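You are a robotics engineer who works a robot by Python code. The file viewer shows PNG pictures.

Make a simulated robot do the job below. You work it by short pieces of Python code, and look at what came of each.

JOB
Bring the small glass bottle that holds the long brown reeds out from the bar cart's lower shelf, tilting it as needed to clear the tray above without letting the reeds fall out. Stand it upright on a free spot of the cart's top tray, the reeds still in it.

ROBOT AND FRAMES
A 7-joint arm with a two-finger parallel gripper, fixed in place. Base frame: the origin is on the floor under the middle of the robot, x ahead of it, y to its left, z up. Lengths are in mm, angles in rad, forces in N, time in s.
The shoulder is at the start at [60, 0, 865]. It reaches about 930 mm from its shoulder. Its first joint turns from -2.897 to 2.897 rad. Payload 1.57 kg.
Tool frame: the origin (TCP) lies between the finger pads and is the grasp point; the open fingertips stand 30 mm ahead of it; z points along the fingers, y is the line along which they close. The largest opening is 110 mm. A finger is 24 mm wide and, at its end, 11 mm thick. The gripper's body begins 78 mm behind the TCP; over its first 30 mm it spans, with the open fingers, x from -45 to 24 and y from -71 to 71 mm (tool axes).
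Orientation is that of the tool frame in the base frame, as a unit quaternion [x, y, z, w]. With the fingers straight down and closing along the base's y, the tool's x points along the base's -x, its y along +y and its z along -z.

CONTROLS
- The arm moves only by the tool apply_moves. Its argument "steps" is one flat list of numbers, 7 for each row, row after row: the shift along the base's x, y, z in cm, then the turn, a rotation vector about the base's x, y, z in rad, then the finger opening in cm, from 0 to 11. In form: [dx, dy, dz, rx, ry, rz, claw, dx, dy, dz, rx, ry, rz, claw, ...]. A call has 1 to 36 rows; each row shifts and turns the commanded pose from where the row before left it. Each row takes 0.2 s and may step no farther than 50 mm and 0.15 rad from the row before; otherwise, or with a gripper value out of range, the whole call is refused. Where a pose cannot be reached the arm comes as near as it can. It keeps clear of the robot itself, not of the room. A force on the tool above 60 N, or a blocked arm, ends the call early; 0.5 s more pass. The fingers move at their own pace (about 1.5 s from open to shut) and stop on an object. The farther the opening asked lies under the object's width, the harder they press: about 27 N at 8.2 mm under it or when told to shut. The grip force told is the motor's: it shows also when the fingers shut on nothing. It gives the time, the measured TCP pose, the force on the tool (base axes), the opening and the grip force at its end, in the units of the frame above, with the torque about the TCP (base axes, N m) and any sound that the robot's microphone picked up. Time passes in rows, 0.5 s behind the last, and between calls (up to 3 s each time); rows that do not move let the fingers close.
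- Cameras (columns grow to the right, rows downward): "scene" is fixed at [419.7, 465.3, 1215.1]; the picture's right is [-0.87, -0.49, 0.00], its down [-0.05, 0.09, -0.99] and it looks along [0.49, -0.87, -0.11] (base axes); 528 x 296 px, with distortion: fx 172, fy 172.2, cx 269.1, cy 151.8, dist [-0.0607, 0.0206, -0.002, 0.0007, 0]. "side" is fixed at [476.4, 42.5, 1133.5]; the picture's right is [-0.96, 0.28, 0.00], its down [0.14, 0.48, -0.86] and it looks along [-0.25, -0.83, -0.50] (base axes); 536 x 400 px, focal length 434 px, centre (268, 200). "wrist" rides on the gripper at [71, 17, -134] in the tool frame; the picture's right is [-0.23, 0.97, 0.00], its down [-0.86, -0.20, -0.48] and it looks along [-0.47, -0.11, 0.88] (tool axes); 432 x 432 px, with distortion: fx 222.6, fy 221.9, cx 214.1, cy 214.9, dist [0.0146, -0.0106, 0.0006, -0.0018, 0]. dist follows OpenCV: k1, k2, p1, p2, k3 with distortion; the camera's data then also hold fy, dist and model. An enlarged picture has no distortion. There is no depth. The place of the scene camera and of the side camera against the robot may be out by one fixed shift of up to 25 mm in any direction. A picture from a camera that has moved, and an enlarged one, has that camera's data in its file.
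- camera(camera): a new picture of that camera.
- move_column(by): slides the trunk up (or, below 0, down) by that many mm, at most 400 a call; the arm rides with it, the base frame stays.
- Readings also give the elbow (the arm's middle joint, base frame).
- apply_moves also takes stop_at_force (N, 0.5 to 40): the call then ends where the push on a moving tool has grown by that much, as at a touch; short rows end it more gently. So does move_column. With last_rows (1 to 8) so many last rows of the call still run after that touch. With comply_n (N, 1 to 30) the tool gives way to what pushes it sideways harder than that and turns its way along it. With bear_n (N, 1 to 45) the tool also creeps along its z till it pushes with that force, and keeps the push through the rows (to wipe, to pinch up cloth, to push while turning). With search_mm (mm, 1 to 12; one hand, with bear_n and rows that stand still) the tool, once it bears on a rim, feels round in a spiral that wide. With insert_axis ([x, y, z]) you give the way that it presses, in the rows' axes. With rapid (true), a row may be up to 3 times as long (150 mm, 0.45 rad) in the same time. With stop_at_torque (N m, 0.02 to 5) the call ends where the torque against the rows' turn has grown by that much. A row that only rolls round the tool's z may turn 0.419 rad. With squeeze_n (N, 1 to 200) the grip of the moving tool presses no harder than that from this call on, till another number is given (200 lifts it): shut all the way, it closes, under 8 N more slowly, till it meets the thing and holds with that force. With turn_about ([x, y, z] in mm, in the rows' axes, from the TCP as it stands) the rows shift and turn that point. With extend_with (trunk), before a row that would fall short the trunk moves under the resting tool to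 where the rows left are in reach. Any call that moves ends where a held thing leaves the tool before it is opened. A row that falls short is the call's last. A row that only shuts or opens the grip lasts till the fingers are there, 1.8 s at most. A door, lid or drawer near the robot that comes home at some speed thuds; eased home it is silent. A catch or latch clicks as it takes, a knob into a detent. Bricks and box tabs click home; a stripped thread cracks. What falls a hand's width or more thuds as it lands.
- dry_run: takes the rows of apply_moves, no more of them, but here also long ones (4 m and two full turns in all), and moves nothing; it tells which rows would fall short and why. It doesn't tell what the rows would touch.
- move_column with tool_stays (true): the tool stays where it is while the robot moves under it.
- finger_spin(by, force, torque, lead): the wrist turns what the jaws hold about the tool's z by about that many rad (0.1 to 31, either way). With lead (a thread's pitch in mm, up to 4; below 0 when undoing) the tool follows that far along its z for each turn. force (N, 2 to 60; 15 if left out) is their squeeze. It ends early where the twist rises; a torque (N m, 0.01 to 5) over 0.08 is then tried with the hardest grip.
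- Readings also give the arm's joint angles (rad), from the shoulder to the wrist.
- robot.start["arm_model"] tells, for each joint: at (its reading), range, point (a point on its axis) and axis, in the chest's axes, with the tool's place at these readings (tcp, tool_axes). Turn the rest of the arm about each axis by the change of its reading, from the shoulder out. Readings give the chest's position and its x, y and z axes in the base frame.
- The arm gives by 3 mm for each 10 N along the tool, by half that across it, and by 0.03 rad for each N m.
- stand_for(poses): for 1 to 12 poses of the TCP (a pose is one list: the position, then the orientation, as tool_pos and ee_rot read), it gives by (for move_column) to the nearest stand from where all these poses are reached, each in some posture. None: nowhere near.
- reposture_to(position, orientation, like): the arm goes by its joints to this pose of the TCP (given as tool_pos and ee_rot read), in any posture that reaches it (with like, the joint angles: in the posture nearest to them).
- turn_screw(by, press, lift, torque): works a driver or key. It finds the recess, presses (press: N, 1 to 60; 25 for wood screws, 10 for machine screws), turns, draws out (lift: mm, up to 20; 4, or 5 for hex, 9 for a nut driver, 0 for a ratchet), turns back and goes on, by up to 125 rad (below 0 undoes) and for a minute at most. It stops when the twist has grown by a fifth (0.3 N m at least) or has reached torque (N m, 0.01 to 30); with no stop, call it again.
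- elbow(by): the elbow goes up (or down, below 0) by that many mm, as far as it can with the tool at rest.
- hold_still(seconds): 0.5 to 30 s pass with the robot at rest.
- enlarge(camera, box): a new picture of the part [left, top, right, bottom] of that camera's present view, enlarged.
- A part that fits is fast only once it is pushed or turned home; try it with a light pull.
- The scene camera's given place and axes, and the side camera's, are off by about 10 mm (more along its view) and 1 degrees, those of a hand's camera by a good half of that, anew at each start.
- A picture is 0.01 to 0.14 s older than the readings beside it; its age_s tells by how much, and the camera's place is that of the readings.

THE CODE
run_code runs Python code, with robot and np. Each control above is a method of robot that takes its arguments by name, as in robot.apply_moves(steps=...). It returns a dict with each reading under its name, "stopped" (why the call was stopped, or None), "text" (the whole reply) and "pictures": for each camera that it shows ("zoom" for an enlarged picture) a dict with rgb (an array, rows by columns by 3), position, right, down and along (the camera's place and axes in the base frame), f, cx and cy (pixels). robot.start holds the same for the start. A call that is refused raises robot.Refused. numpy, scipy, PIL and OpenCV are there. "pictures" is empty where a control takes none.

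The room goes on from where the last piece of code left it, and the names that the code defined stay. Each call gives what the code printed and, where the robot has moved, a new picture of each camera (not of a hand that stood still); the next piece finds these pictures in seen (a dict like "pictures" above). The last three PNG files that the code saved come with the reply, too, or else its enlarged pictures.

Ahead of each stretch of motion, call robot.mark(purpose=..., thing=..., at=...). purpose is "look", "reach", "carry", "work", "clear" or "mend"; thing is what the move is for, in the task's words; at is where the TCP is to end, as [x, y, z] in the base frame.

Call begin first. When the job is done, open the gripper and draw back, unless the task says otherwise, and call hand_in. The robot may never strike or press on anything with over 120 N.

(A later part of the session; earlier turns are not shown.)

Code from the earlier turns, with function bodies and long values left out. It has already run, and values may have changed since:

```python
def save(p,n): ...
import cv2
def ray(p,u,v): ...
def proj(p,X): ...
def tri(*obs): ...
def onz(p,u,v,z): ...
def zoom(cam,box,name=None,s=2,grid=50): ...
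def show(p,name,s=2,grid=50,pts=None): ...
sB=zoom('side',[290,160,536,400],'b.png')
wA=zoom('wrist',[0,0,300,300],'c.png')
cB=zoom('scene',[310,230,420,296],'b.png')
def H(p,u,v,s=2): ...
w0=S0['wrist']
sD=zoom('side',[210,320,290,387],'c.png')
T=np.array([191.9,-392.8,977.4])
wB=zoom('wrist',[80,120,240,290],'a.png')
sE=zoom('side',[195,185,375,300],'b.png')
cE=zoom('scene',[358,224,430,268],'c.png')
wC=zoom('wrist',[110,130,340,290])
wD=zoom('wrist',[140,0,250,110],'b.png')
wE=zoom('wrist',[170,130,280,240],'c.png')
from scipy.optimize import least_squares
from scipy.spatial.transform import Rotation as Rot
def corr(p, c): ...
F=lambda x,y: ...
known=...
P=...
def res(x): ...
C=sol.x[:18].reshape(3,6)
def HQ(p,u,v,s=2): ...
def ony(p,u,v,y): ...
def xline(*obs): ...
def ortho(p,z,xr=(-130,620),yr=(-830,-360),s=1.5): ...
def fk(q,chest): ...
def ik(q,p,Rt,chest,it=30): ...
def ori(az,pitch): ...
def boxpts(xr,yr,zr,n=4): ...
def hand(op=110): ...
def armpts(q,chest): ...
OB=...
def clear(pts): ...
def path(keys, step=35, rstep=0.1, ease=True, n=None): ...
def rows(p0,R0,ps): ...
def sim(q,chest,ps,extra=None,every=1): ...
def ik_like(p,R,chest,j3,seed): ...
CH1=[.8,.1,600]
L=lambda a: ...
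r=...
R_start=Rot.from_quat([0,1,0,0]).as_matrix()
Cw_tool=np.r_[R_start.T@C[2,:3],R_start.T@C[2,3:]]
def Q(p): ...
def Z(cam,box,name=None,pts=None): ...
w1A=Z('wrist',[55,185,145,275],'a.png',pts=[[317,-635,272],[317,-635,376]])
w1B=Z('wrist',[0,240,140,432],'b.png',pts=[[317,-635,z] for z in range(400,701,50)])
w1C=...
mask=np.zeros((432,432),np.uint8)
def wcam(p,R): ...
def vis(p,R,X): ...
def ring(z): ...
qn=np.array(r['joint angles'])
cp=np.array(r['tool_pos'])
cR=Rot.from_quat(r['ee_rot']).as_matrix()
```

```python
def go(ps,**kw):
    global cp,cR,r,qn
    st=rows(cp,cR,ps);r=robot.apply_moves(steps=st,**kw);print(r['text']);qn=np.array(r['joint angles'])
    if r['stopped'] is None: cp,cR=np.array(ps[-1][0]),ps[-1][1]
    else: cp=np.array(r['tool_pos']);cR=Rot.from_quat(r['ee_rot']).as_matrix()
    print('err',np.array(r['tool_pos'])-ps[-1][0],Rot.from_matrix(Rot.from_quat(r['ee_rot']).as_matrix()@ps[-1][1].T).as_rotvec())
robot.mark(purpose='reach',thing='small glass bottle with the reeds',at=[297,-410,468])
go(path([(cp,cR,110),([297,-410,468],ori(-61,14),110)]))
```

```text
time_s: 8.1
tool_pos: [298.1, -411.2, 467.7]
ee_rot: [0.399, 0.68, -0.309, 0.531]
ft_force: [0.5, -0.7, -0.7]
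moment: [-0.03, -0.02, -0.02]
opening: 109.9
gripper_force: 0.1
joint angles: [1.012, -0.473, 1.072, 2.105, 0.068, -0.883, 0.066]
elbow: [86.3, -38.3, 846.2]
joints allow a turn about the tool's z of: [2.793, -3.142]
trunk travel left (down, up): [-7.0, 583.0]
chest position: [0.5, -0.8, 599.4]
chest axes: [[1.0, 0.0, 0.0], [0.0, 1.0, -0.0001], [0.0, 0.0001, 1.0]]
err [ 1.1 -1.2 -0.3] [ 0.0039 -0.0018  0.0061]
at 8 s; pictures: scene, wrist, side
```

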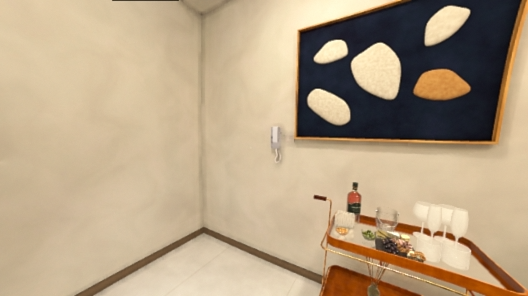

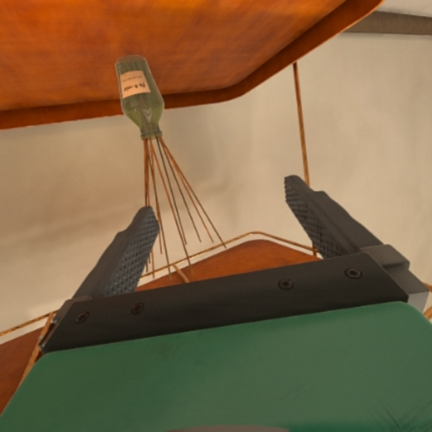

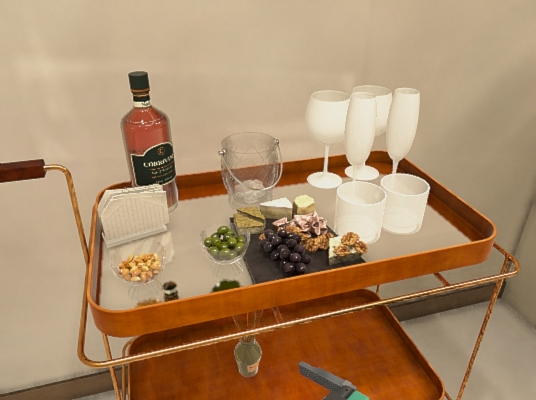

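```python
w2A=Z('wrist',[90,48,190,148],'a.png',pts=[[318,-639,262],[318,-639,369]])
w2B=Z('wrist',[95,125,265,295],'b.png',pts=[[323,y,670] for y in range(-830,-600,30)])
c2=Z('scene',[355,255,395,290],'c.png')
```

```text
at 8 s; pictures: a.png, b.png, c.png
```

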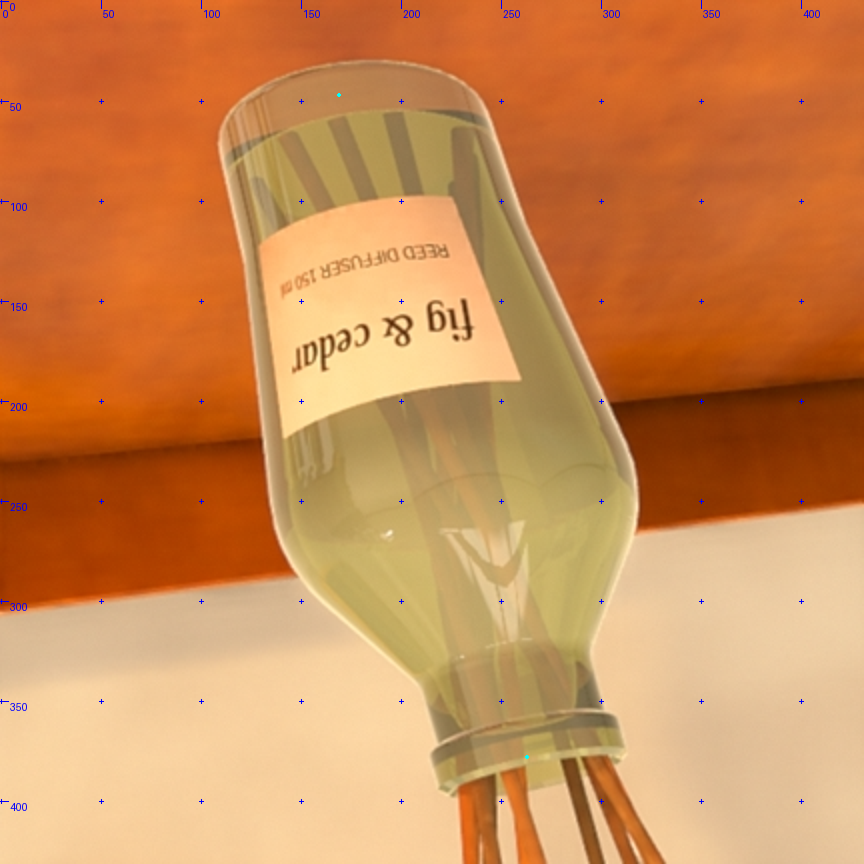

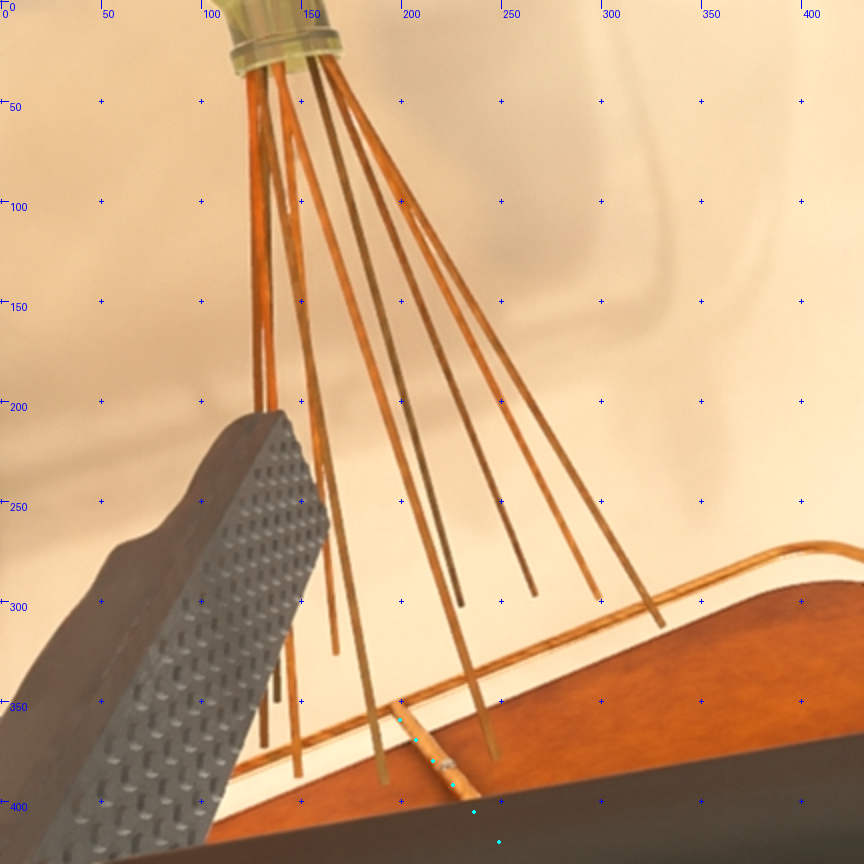

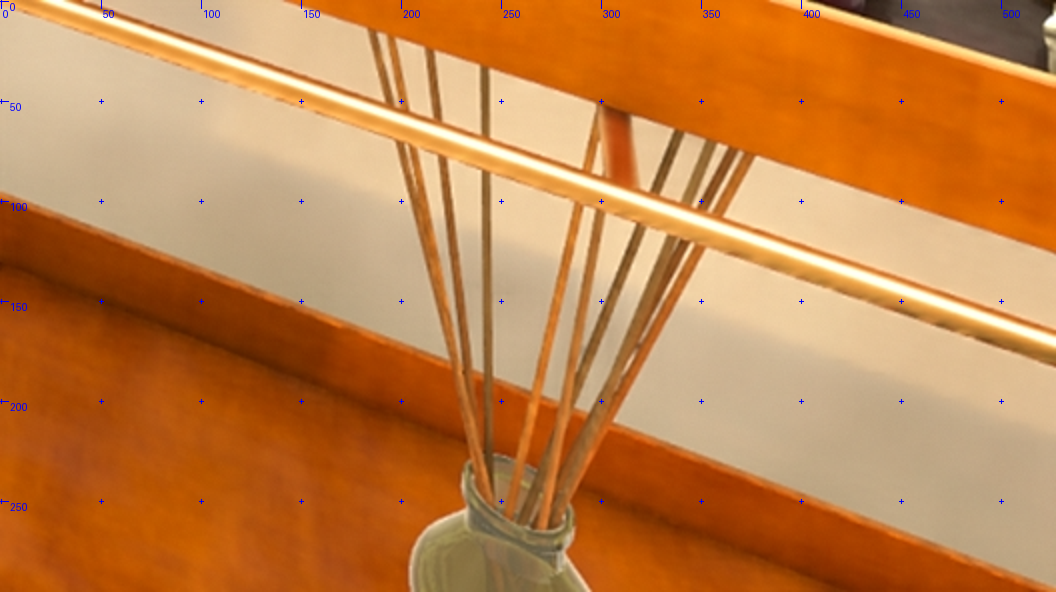

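```python
Rn=Rot.from_quat(r['ee_rot']).as_matrix();Tn=np.array(r['tool_pos'])
tips=np.array([[sx*12,sy,30] for sx in(-1,1) for sy in(-65,-55,55,65)])
s2=Z('side',[220,310,380,400],'a.png',pts=tips@Rn.T+Tn)
s2b=Z('side',[210,300,290,360],'b.png')
w2C=Z('wrist',[135,205,245,295],'c.png')
```

```text
at 8 s; pictures: a.png, b.png, c.png
```

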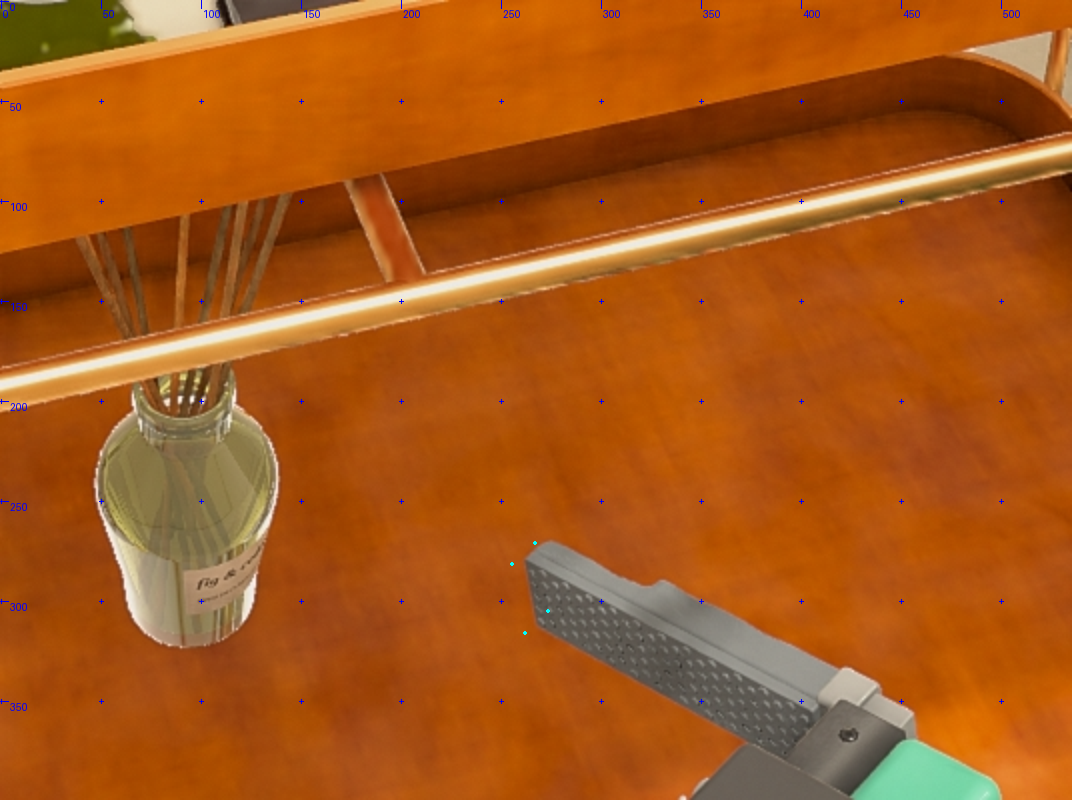

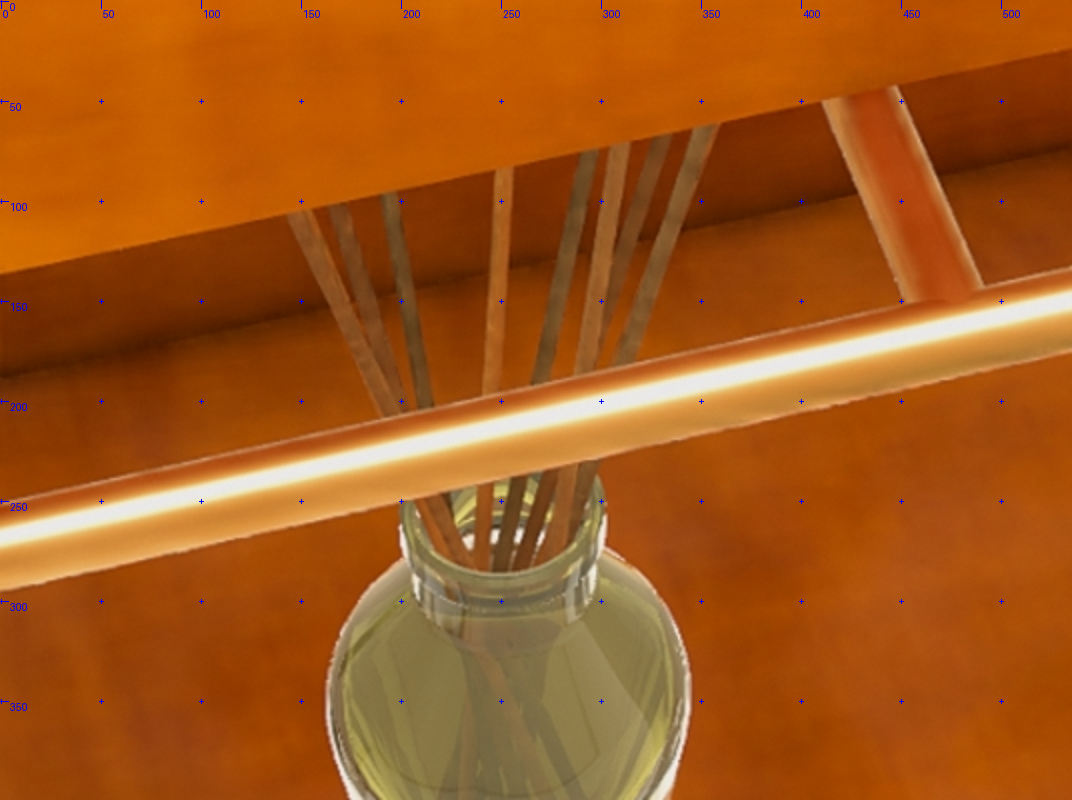

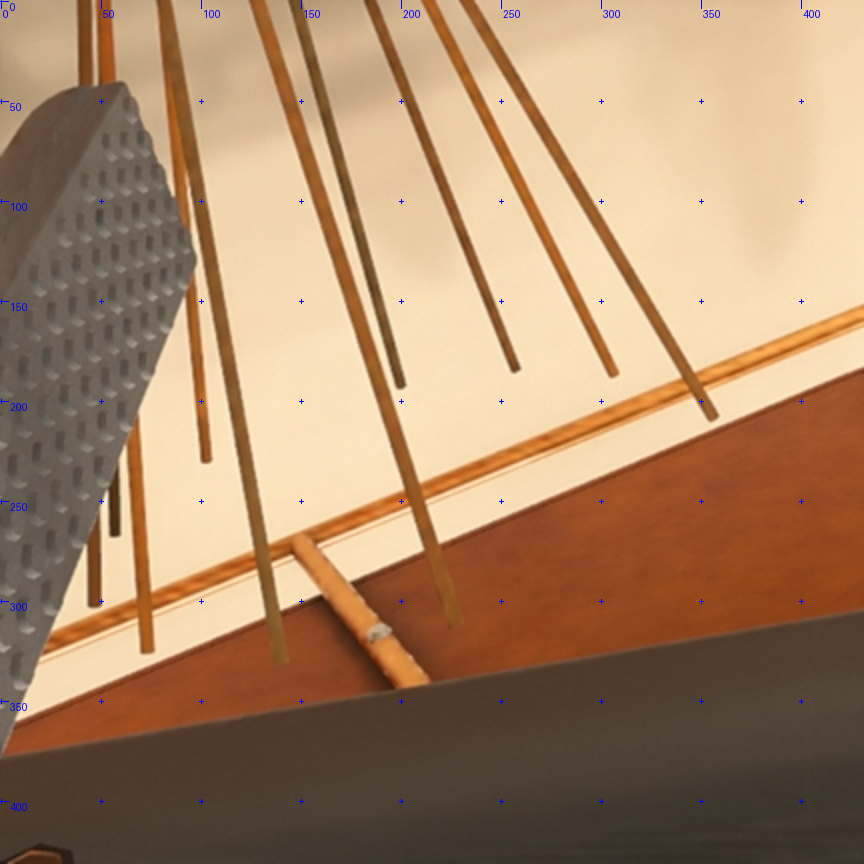

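```python
for p in (wA,wB,wC,wD,wE,w0): p['R']=R_start
def Qc(p,C):
    c=C[p['cam']]
    if p['cam']==2: c=np.r_[p['R']@c[:3],p['R']@c[3:]]
    return corr(p,c)
P['neck']+= [H(w1A,398,642),H(w2A,533,766)]
P['lab1']=[H(sD,512,626),H(w1A,505,232),H(w2A,453,197)]
P['lab2']=[H(sD,505,547),H(w1A,506,346),H(w2A,521,380)]
P['lab3']=[H(w1A,293,351),H(w2A,284,439)]
P['lab4']=[H(w1A,340,238),H(w2A,260,245)]
P['lj']=[H(w1C,434,296),H(wE,425,198)]
P['bj']=[H(w2C,297,539)]
names=list(P)
kn=[(T,R_start,R_start.T@(X-T),o) for X,o in known]+[(Tn,Rn,np.array(v,float),H(s2,*uv)) for v,uv in [((-12,-55,30),(526,560)),((12,-55,30),(538,626))]]
def res2(x):
    C=x[:18].reshape(3,6);dl=x[18];X=x[19:].reshape(-1,3);r=[];G=lambda n:X[names.index(n)]
    def e(X,o,sig):
        p,u,v=o;oo,d=ray(Qc(p,C),u,v);w=X-oo;w/=np.linalg.norm(w);return list((w-d)/sig)
    for t,R,v,o in kn: r+=e(t+R@(v+[0,0,dl]),o,0.002 if o[0]['cam']<2 else 0.007)
    for i,n in enumerate(names):
        for o in P[n]: r+=e(X[i],o,(0.0015 if o[0]['cam']<2 else 0.0025) if n[0]!='t' else 0.004)
    r+=list(C[0,:3]/0.015)+list(C[1,:3]/0.015)+list(C[2,:3]/0.009)+list(C[0,3:]/16)+list(C[1,3:]/16)+list(C[2,3:]/4)+[dl/3]
    r+=[(G('j1')[2]-G('j2')[2])/.7,(G('j1')[2]-G('bj')[2])/.7,(G('j1')[0]-G('bj')[0])/3,(G('j1')[0]-G('lj')[0])/2,(G('j1')[1]-G('lj')[1])/2]
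    return np.array(r)
x0=np.concatenate([np.zeros(19)]+[tri(*[(Q(o[0]),)+o[1:] for o in P[n]])[0] if n!='bj' else [323,-835,670] for n in names])
sol=least_squares(res2,x0,x_scale=np.array(([0.01]*3+[10]*3)*3+[10]*(len(x0)-18)))
C2=sol.x[:18].reshape(3,6);print(C2,sol.x[18],sol.cost)
sg=np.sqrt(np.diag(np.linalg.inv(sol.jac.T@sol.jac)))[19:].reshape(-1,3);XX=dict(zip(names,sol.x[19:].reshape(-1,3)))
for n,s in zip(names,sg): print(n,XX[n].round(1),s.round(1))
def Q(p): return Qc(p,C2)
nk=XX['neck']
tipsuv=[(94,607),(114,536),(147,653),(206,462),(282,663),(401,388),(457,627),(516,372),(615,377),(714,420)]
for z in(590,600,610,620,630,640,650):
    pts_=np.array([onz(*HQ(w2C,*uv),z) for uv in tipsuv]);rr=np.linalg.norm(pts_[:,:2]-nk[:2],axis=1);print(z,pts_[:,:2].mean(0).round(),rr.round(),rr.std().round(1))
def prof(p,u,v):
    o,d=ray(*HQ(p,u,v));t=(nk[:2]-o[:2])@d[:2]/(d[:2]@d[:2]);X=o+t*d;return round(np.linalg.norm(X[:2]-nk[:2]),1),round(X[2],1)
print([prof(w2A,*uv) for uv in[(218,140),(243,265),(257,400),(272,515),(292,570),(424,688),(432,757)]])
print([prof(w2A,*uv) for uv in[(487,108),(532,228),(592,360),(633,465),(637,520),(591,652),(622,725)]])
```

```text
[[ 0.0038  0.0015 -0.0085 -0.1989 -8.5499  6.8016]
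 [-0.0185  0.0133  0.0044  9.2649  0.8658 27.7745]
 [ 0.0015  0.0008  0.0034  8.0927 -2.3374 -6.045 ]] -2.597212724252428 18.90333686670017
blue [ 223.9 -457.4  714.2] [1.  1.5 1.9]
wh1 [ 234.6 -641.1  725.6] [1.2 2.4 2.3]
wh2 [ 235.6 -601.4  726.3] [1.1 2.1 2. ]
wh3 [ 287.4 -631.   724.4] [1.1 2.2 2. ]
g1 [ 273.9 -449.6  712.6] [1.  1.5 1.9]
g2 [ 261.1 -463.1  717. ] [1.  1.5 1.8]
g3 [ 274.1 -479.3  711.6] [1.  1.6 1.9]
g4 [ 288.1 -465.9  704.3] [1.  1.6 1.9]
o1 [ 378.7 -523.3  754.9] [1.1 1.7 1.8]
o2 [ 385.5 -481.   741.7] [1.1 1.6 1.8]
j1 [ 324.1 -387.2  668.7] [1.  1.6 2. ]
j2 [  44.2 -386.   668.7] [1.6 1.6 2. ]
t1 [ 128.5 -543.   770. ] [1.6 3.  4.5]
t2 [  39.9 -548.7  770.5] [2.3 3.6 5.3]
cap [ 471.5 -708.9  959.5] [ 2.  67.2 16.3]
neck [ 317.7 -638.2  369.9] [1.  3.1 1.3]
slate [ 342.6 -651.4  693. ] [ 2.5 13.5  8.3]
handle [ 626.4 -630.2  848.3] [ 7.4 33.5 14.1]
lab1 [ 324.6 -613.8  286.2] [1.1 3.9 2.1]
lab2 [ 326.5 -609.4  315.5] [1.1 3.5 1.8]
lab3 [ 289.2 -621.   317.2] [1.4 8.6 3.3]
lab4 [ 294.6 -623.1  288.1] [1.6 9.5 4.4]
lj [ 324.1 -388.   240.8] [1.2 2.4 3.7]
bj [ 323.6 -846.7  668.7] [1.8 6.  2.1]
590 [ 313. -668.] [76. 89. 64. 98. 55. 98. 53. 91. 82. 75.] 15.8
600 [ 318. -692.] [ 87. 110.  65. 125.  42. 127.  33. 117. 105.  86.] 31.9
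610 [ 323. -716.] [103. 133.  73. 152.  37. 156.  13. 145. 128. 101.] 46.7
620 [ 328. -741.] [122. 157.  86. 180.  43. 185.   8. 173. 153. 119.] 57.1
630 [ 333. -765.] [143. 181. 102. 208.  56. 214.  27. 200. 179. 139.] 61.5
640 [ 337. -789.] [164. 207. 120. 236.  73. 243.  47. 228. 205. 160.] 65.4
650 [ 342. -814.] [186. 232. 140. 264.  91. 272.  67. 256. 230. 182.] 68.9
[(np.float64(21.9), np.float64(264.7)), (np.float64(23.9), np.float64(283.6)), (np.float64(28.1), np.float64(304.2)), (np.float64(31.3), np.float64(322.3)), (np.float64(30.8), np.float64(331.3)), (np.float64(15.0), np.float64(353.7)), (np.float64(17.1), np.float64(365.2))]
[(np.float64(22.5), np.float64(266.1)), (np.float64(24.6), np.float64(285.2)), (np.float64(28.7), np.float64(307.2)), (np.float64(31.0), np.float64(324.9)), (np.float64(29.2), np.float64(333.8)), (np.float64(15.1), np.float64(353.4)), (np.float64(17.0), np.float64(366.5))]
at 8 s; pictures: none, as the robot has not moved
```

```python
for z in(570,574,578,582,586):
    pts_=np.array([onz(*HQ(w2C,*uv),z) for uv in tipsuv]);rr=np.linalg.norm(pts_[:,:2]-nk[:2],axis=1);print(z,pts_[:,:2].mean(0).round(),rr.round(),rr.std().round(1))
TIP=np.array([onz(*HQ(w2C,*uv),579) for uv in tipsuv]);print(TIP)
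ln=[]
for t in TIP:
    d=(t-nk)[:2];d/=np.linalg.norm(d);a=nk+np.r_[d*11,0]
    ln+=[a+(t-a)*s for s in np.linspace(0,1,12)]
show(Q(c2),'a.png',pts=ln);show(Q(w1B),'b.png',pts=ln)
print('low rim front',xline(HQ(w1C,300,383),HQ(w1C,100,314),HQ(w1C,600,484),HQ(wE,380,300),HQ(wD,440,580)))
print('top rim front',xline(HQ(sE,540,618),HQ(sB,780,290),HQ(wE,305,440),HQ(wD,270,440),HQ(cE,528,415)))
print('olive foot',tri(HQ(sE,188,568),HQ(wB,574,592)))
circ=lambda c,rad,z:[[c[0]+rad*np.cos(a),c[1]+rad*np.sin(a),z] for a in np.linspace(0,6.28,24)]
show(Q(w2A),'c.png',pts=circ(nk,22,264)+circ(nk,31.5,326)+circ(nk,17,370))
```

```text
570 [ 304. -619.] [74. 63. 83. 52. 89. 40. 92. 42. 53. 76.] 18.3
574 [ 306. -629.] [72. 66. 78. 60. 82. 51. 84. 50. 56. 73.] 11.8
578 [ 307. -639.] [71. 70. 73. 69. 75. 63. 76. 60. 61. 72.] 5.5
582 [ 309. -648.] [71. 76. 69. 78. 68. 74. 68. 70. 67. 72.] 3.4
586 [ 311. -658.] [73. 82. 66. 88. 61. 86. 60. 80. 74. 73.] 9.2
[[ 246.8 -640.3  579. ]
 [ 257.1 -675.8  579. ]
 [ 252.3 -608.1  579. ]
 [ 284.9 -701.1  579. ]
 [ 273.  -580.4  579. ]
 [ 338.  -700.7  579. ]
 [ 303.4 -565.1  579. ]
 [ 363.3 -680.5  579. ]
 [ 378.7 -651.8  579. ]
 [ 381.8 -605.8  579. ]]
low rim front (array([-419.8,  294.2]), array([-0.1,  0.7, -0.5,  0.1, -0.1]))
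top rim front (array([-423.2,  719.7]), array([-1.2, -0. ,  0. ,  0.3,  1. ]))
olive foot (array([ 380.1, -503.1,  689.9]), [0.8, 0.8])
at 8 s; pictures: a.png, b.png, c.png
```

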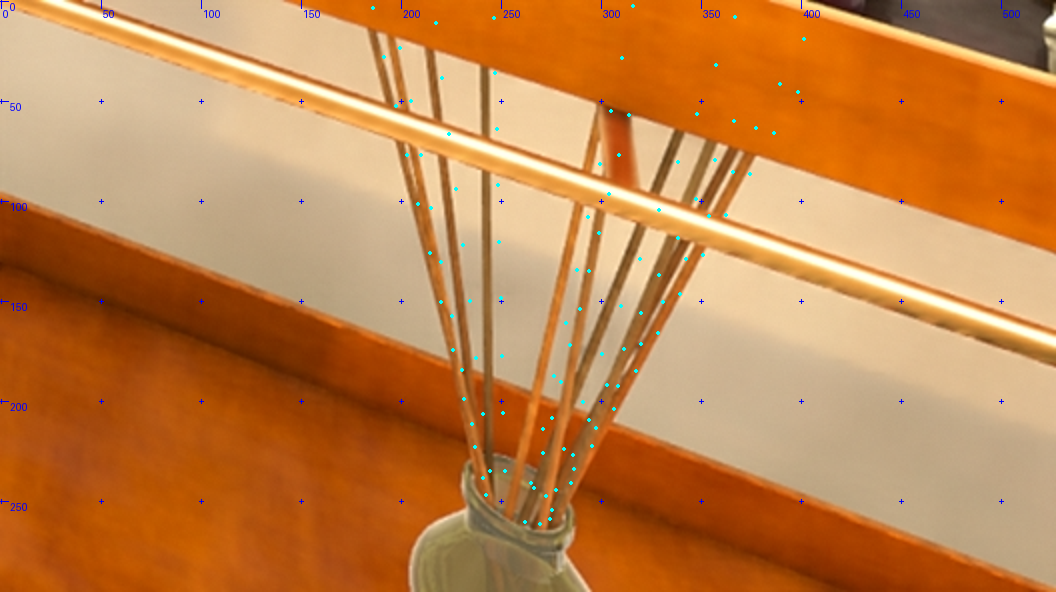

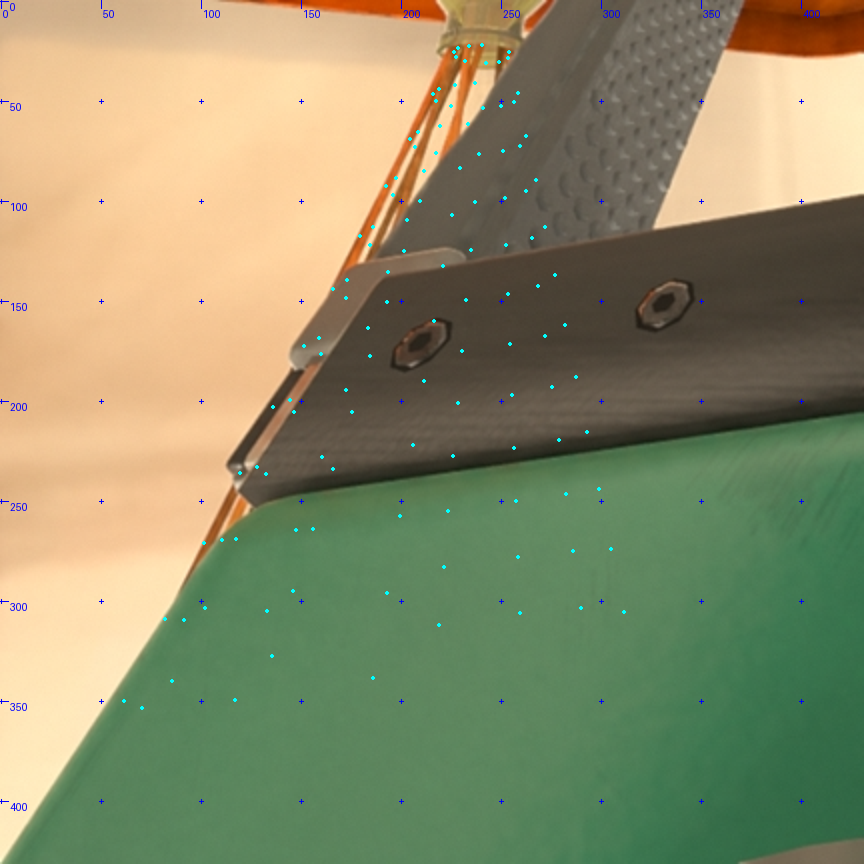

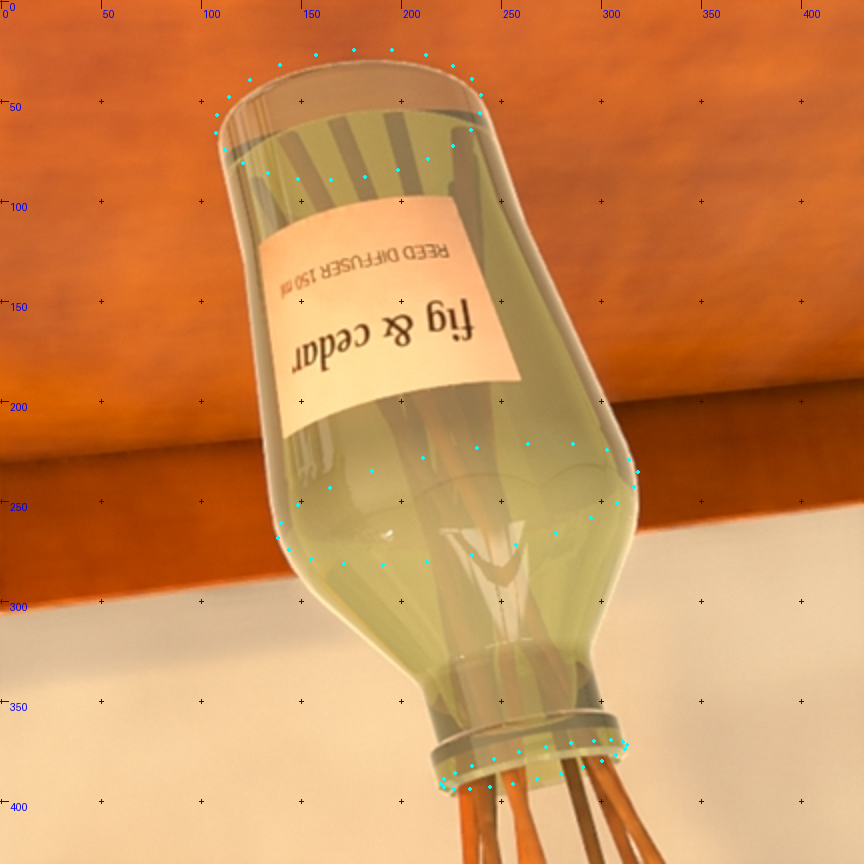

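```python
OB['floor']=((-90,585),(-800,-420),(242,267))
AZ=-68;PIT=22;RG=ori(AZ,PIT);hh=np.array([np.cos(np.radians(AZ)),np.sin(np.radians(AZ)),0])
pG=np.array([317.7,-638.2,325])-3*RG[:,2]
A3=path([(cp,cR,110),(pG-85*hh+[3,0,52],ori(-67,20),95),(pG-35*hh+[0,0,20],RG,92),(pG,RG,92)],step=28)
sim(qn,[.5,-.8,599.4],A3)
print(robot.dry_run(steps=rows(cp,cR,A3))['text'])
```

```text
0 [ 296. -418.  463.] [ 1.02 -0.45  1.08  2.07  0.08 -0.89  0.08] 0.0 hand ('base', 110) arm ('rail', 151) 
1 [ 293. -434.  454.] [ 1.06 -0.39  1.1   2.01  0.05 -0.88  0.04] 0.0 hand ('base', 103) arm ('rail', 139) 
2 [ 291. -458.  440.] [ 1.1  -0.3   1.12  1.91  0.01 -0.87  0.01] 0.0 hand ('base', 96) arm ('rail', 123) 
3 [ 289. -481.  426.] [ 1.13 -0.22  1.13  1.8  -0.01 -0.85 -0.01] 0.0 hand ('base', 94) arm ('rail', 109) 
4 [ 288. -504.  412.] [ 1.16 -0.13  1.14  1.7  -0.02 -0.83 -0.02] 0.0 hand ('lowrim', 92) arm ('rail', 96) 
5 [ 288. -527.  398.] [ 1.18 -0.04  1.13  1.6  -0.03 -0.8  -0.03] 0.0 hand ('lowrim', 72) arm ('rail', 84) 
6 [ 288. -549.  383.] [ 1.19  0.06  1.13  1.5  -0.04 -0.77 -0.03] 0.0 hand ('lowrim', 55) arm ('rail', 73) 
7 [ 290. -571.  369.] [ 1.2   0.15  1.11  1.4  -0.03 -0.73 -0.03] 0.0 hand ('lowrim', 40) arm ('rail', 63) 
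8 [ 299. -592.  354.] [ 1.19  0.26  1.08  1.29 -0.01 -0.69 -0.01] 0.0 hand ('lowrim', 27) arm ('rail', 55) 
9 [ 308. -614.  339.] [ 1.19  0.37  1.06  1.19 -0.   -0.66 -0.  ] 0.0 hand ('lowrim', 17) arm ('rail', 50) 
10 [ 314. -628.  330.] [ 1.19  0.45  1.03  1.11 -0.   -0.64 -0.  ] 0.0 hand ('lowrim', 25) arm ('rail', 48) 
11 [ 317. -636.  326.] [ 1.19  0.49  1.02  1.08 -0.   -0.63 -0.  ] 0.0 hand ('floor', 30) arm ('rail', 46) 
every row is in reach
at 8 s; pictures: scene, wrist, side
```

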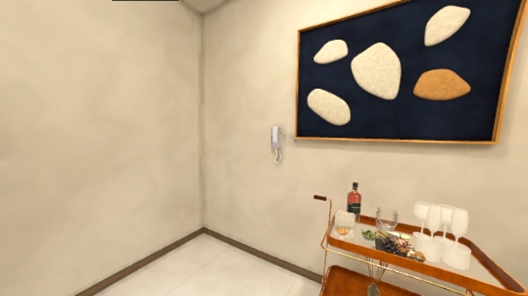

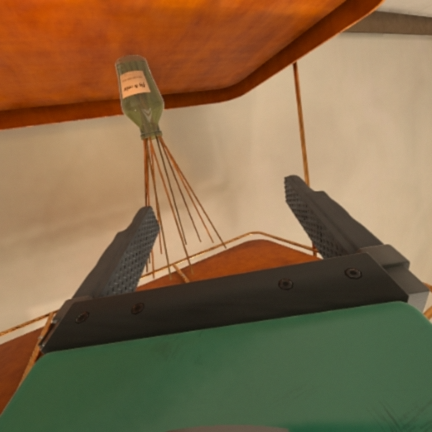

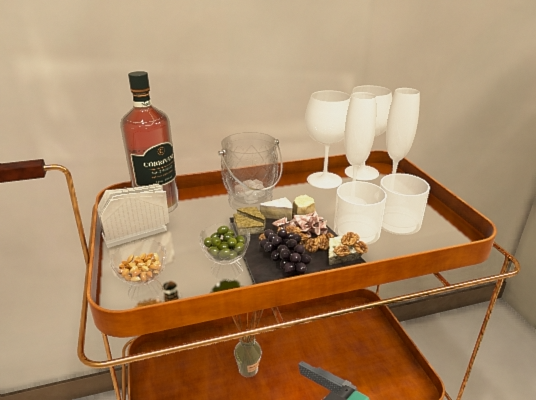

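```python
PIT=24;RG=ori(AZ,PIT);pG=np.array([317.7,-638.2,325])-3*RG[:,2]
pre=pG-72*hh+[0,0,42]
robot.mark(purpose='reach',thing='small glass bottle with the reeds',at=L(pG))
go(path([(cp,cR,110),(pre,RG,92)],step=32))
print(clear(armpts(qn,r['chest position'])))
Rn=Rot.from_quat(r['ee_rot']).as_matrix();Tn=np.array(r['tool_pos'])
w3=Z('wrist',[120,90,320,290],'a.png',pts=circ(nk,22,266)+circ(nk,31.5,326)+circ(nk,17,370))
s3=Z('side',[215,300,400,400],'b.png',pts=np.array([[sx*12,sy,28] for sx in(-1,1) for sy in(-46,46)])@Rn.T+Tn)
```

```text
time_s: 10.2
tool_pos: [290.8, -570.4, 367.4]
ee_rot: [0.471, 0.695, -0.301, 0.452]
ft_force: [-0.5, -0.5, -0.4]
moment: [-0.01, -0.02, -0.02]
opening: 91.9
gripper_force: 0.1
joint angles: [1.19, 0.148, 1.065, 1.426, -0.007, -0.646, 0.002]
elbow: [127.7, -171.4, 773.4]
joints allow a turn about the tool's z of: [2.967, -2.967]
trunk travel left (down, up): [-7.0, 583.0]
chest position: [0.5, -0.8, 599.4]
chest axes: [[1.0, 0.0, 0.0], [0.0, 1.0, 0.0001], [0.0, -0.0001, 1.0]]
err [ 1.0983 -1.4983 -0.8202] [ 0.0062 -0.0055  0.0004]
('rail', 56)
at 10 s; pictures: scene, wrist, side, a.png, b.png
```

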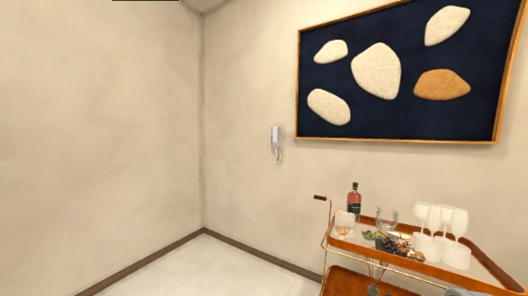

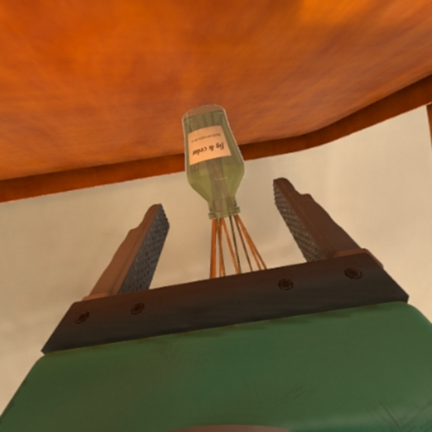

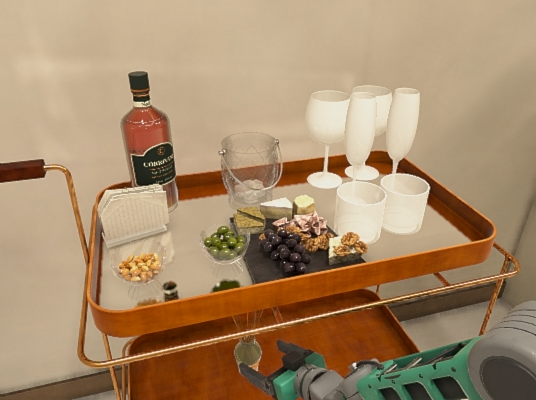

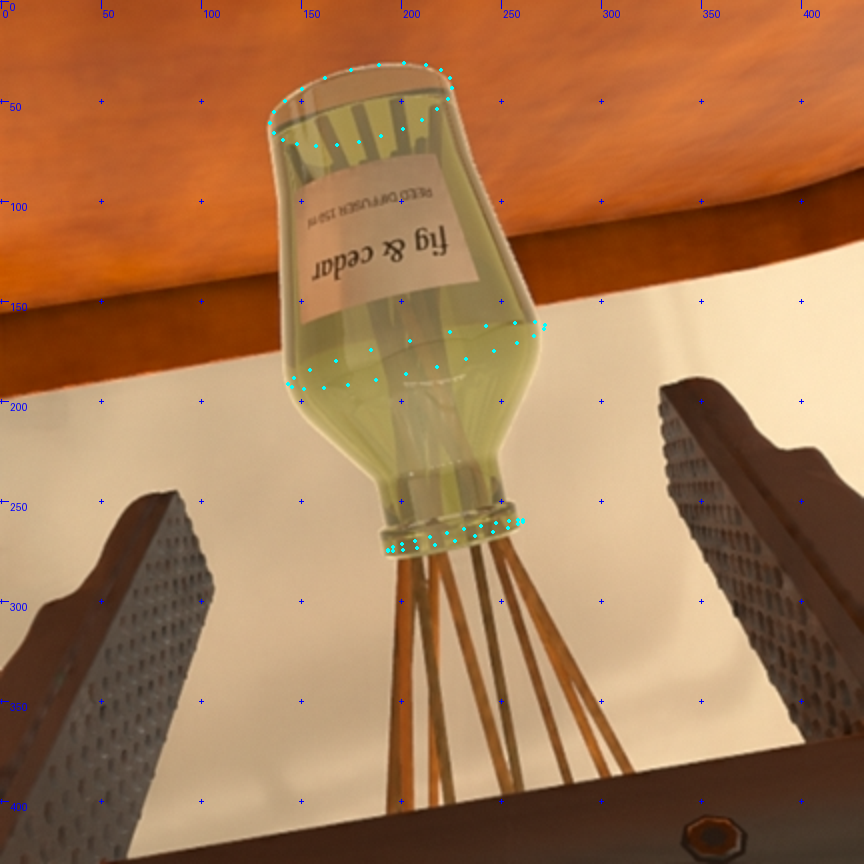

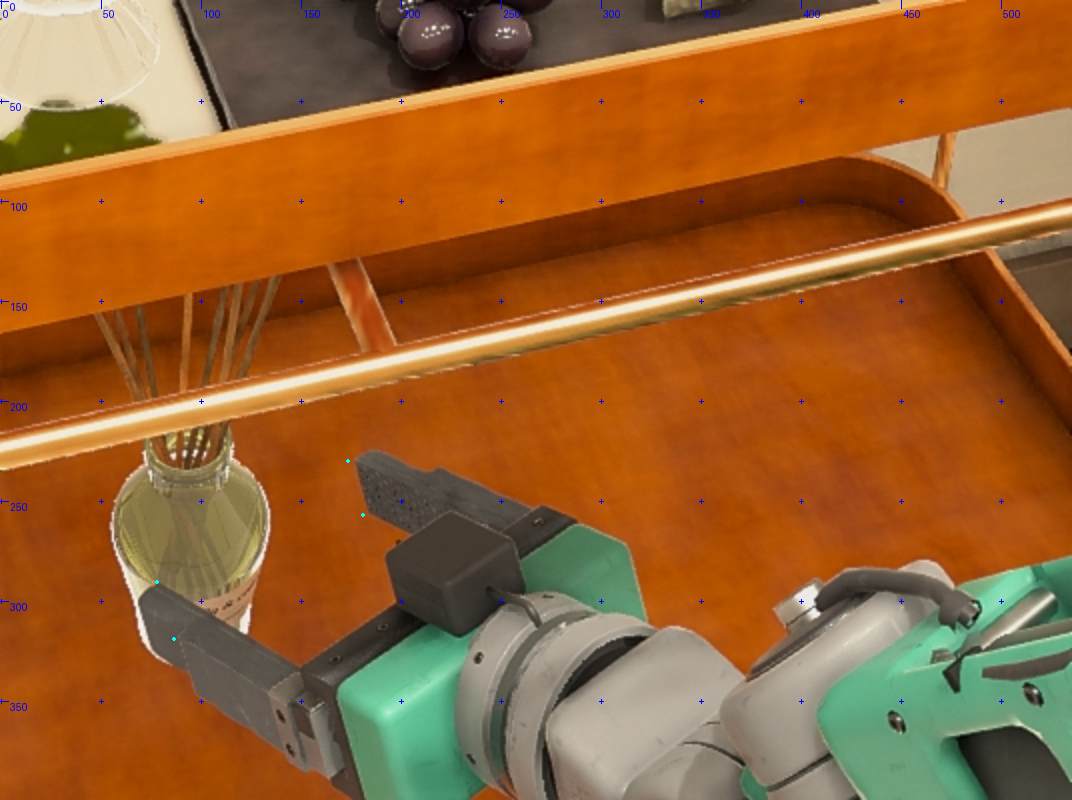

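```python
pG2=pG+[-0.8,1.2,0.8]
A4=path([(cp,cR,92),(pG2-28*hh+[0,0,18],RG,86),(pG2,RG,80)],step=22)
qq=sim(qn,r['chest position'],A4)
if clear(armpts(qq,r['chest position']))[1]>25:
    go(A4)
    Rn=Rot.from_quat(r['ee_rot']).as_matrix();Tn=np.array(r['tool_pos'])
    print(clear(armpts(qn,r['chest position'])))
    w4=Z('wrist',[130,130,320,320],'a.png',pts=circ(nk,22,266)+circ(nk,31.5,326)+list(np.array([[sx*12,sy,sz] for sx in(-1,1) for sy in(-40,40) for sz in (0,27)])@Rn.T+Tn))
    s4=Z('side',[210,320,310,400],'b.png')
```

```text
0 [ 292. -575.  365.] [ 1.19  0.17  1.06  1.41 -0.   -0.65 -0.  ] 0.0 hand ('lowrim', 46) arm ('rail', 56) 
1 [ 296. -586.  359.] [ 1.19  0.22  1.05  1.35 -0.   -0.64 -0.  ] 0.0 hand ('lowrim', 40) arm ('rail', 52) 
2 [ 303. -602.  349.] [ 1.19  0.3   1.04  1.27 -0.   -0.62 -0.  ] 0.0 hand ('lowrim', 30) arm ('rail', 47) 
3 [ 309. -619.  338.] [ 1.19  0.39  1.01  1.19 -0.   -0.6  -0.  ] 0.0 hand ('lowrim', 24) arm ('rail', 43) 
4 [ 314. -629.  331.] [ 1.19  0.45  1.    1.14 -0.   -0.59 -0.  ] 0.0 hand ('lowrim', 27) arm ('rail', 42) 
5 [ 316. -634.  327.] [ 1.19  0.48  0.99  1.11 -0.   -0.59 -0.  ] 0.0 hand ('lowrim', 31) arm ('rail', 42) 
time_s: 11.7
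tool_pos: [316.5, -636.3, 328.1]
ee_rot: [0.471, 0.695, -0.301, 0.452]
ft_force: [-1.0, -1.3, -1.0]
moment: [0.0, 0.0, 0.01]
opening: 81.2
gripper_force: 0.0
joint angles: [1.19, 0.483, 0.977, 1.108, -0.007, -0.576, 0.002]
elbow: [145.1, -216.2, 721.8]
joints allow a turn about the tool's z of: [2.967, -2.967]
trunk travel left (down, up): [-7.0, 583.0]
chest position: [0.5, -0.9, 599.4]
chest axes: [[1.0, 0.0, 0.0], [0.0, 1.0, 0.0001], [0.0, -0.0001, 1.0]]
err [ 0.6267 -1.8411  1.0798] [ 0.0062 -0.0055  0.0004]
('rail', 40)
at 12 s; pictures: scene, wrist, side, a.png, b.png
```

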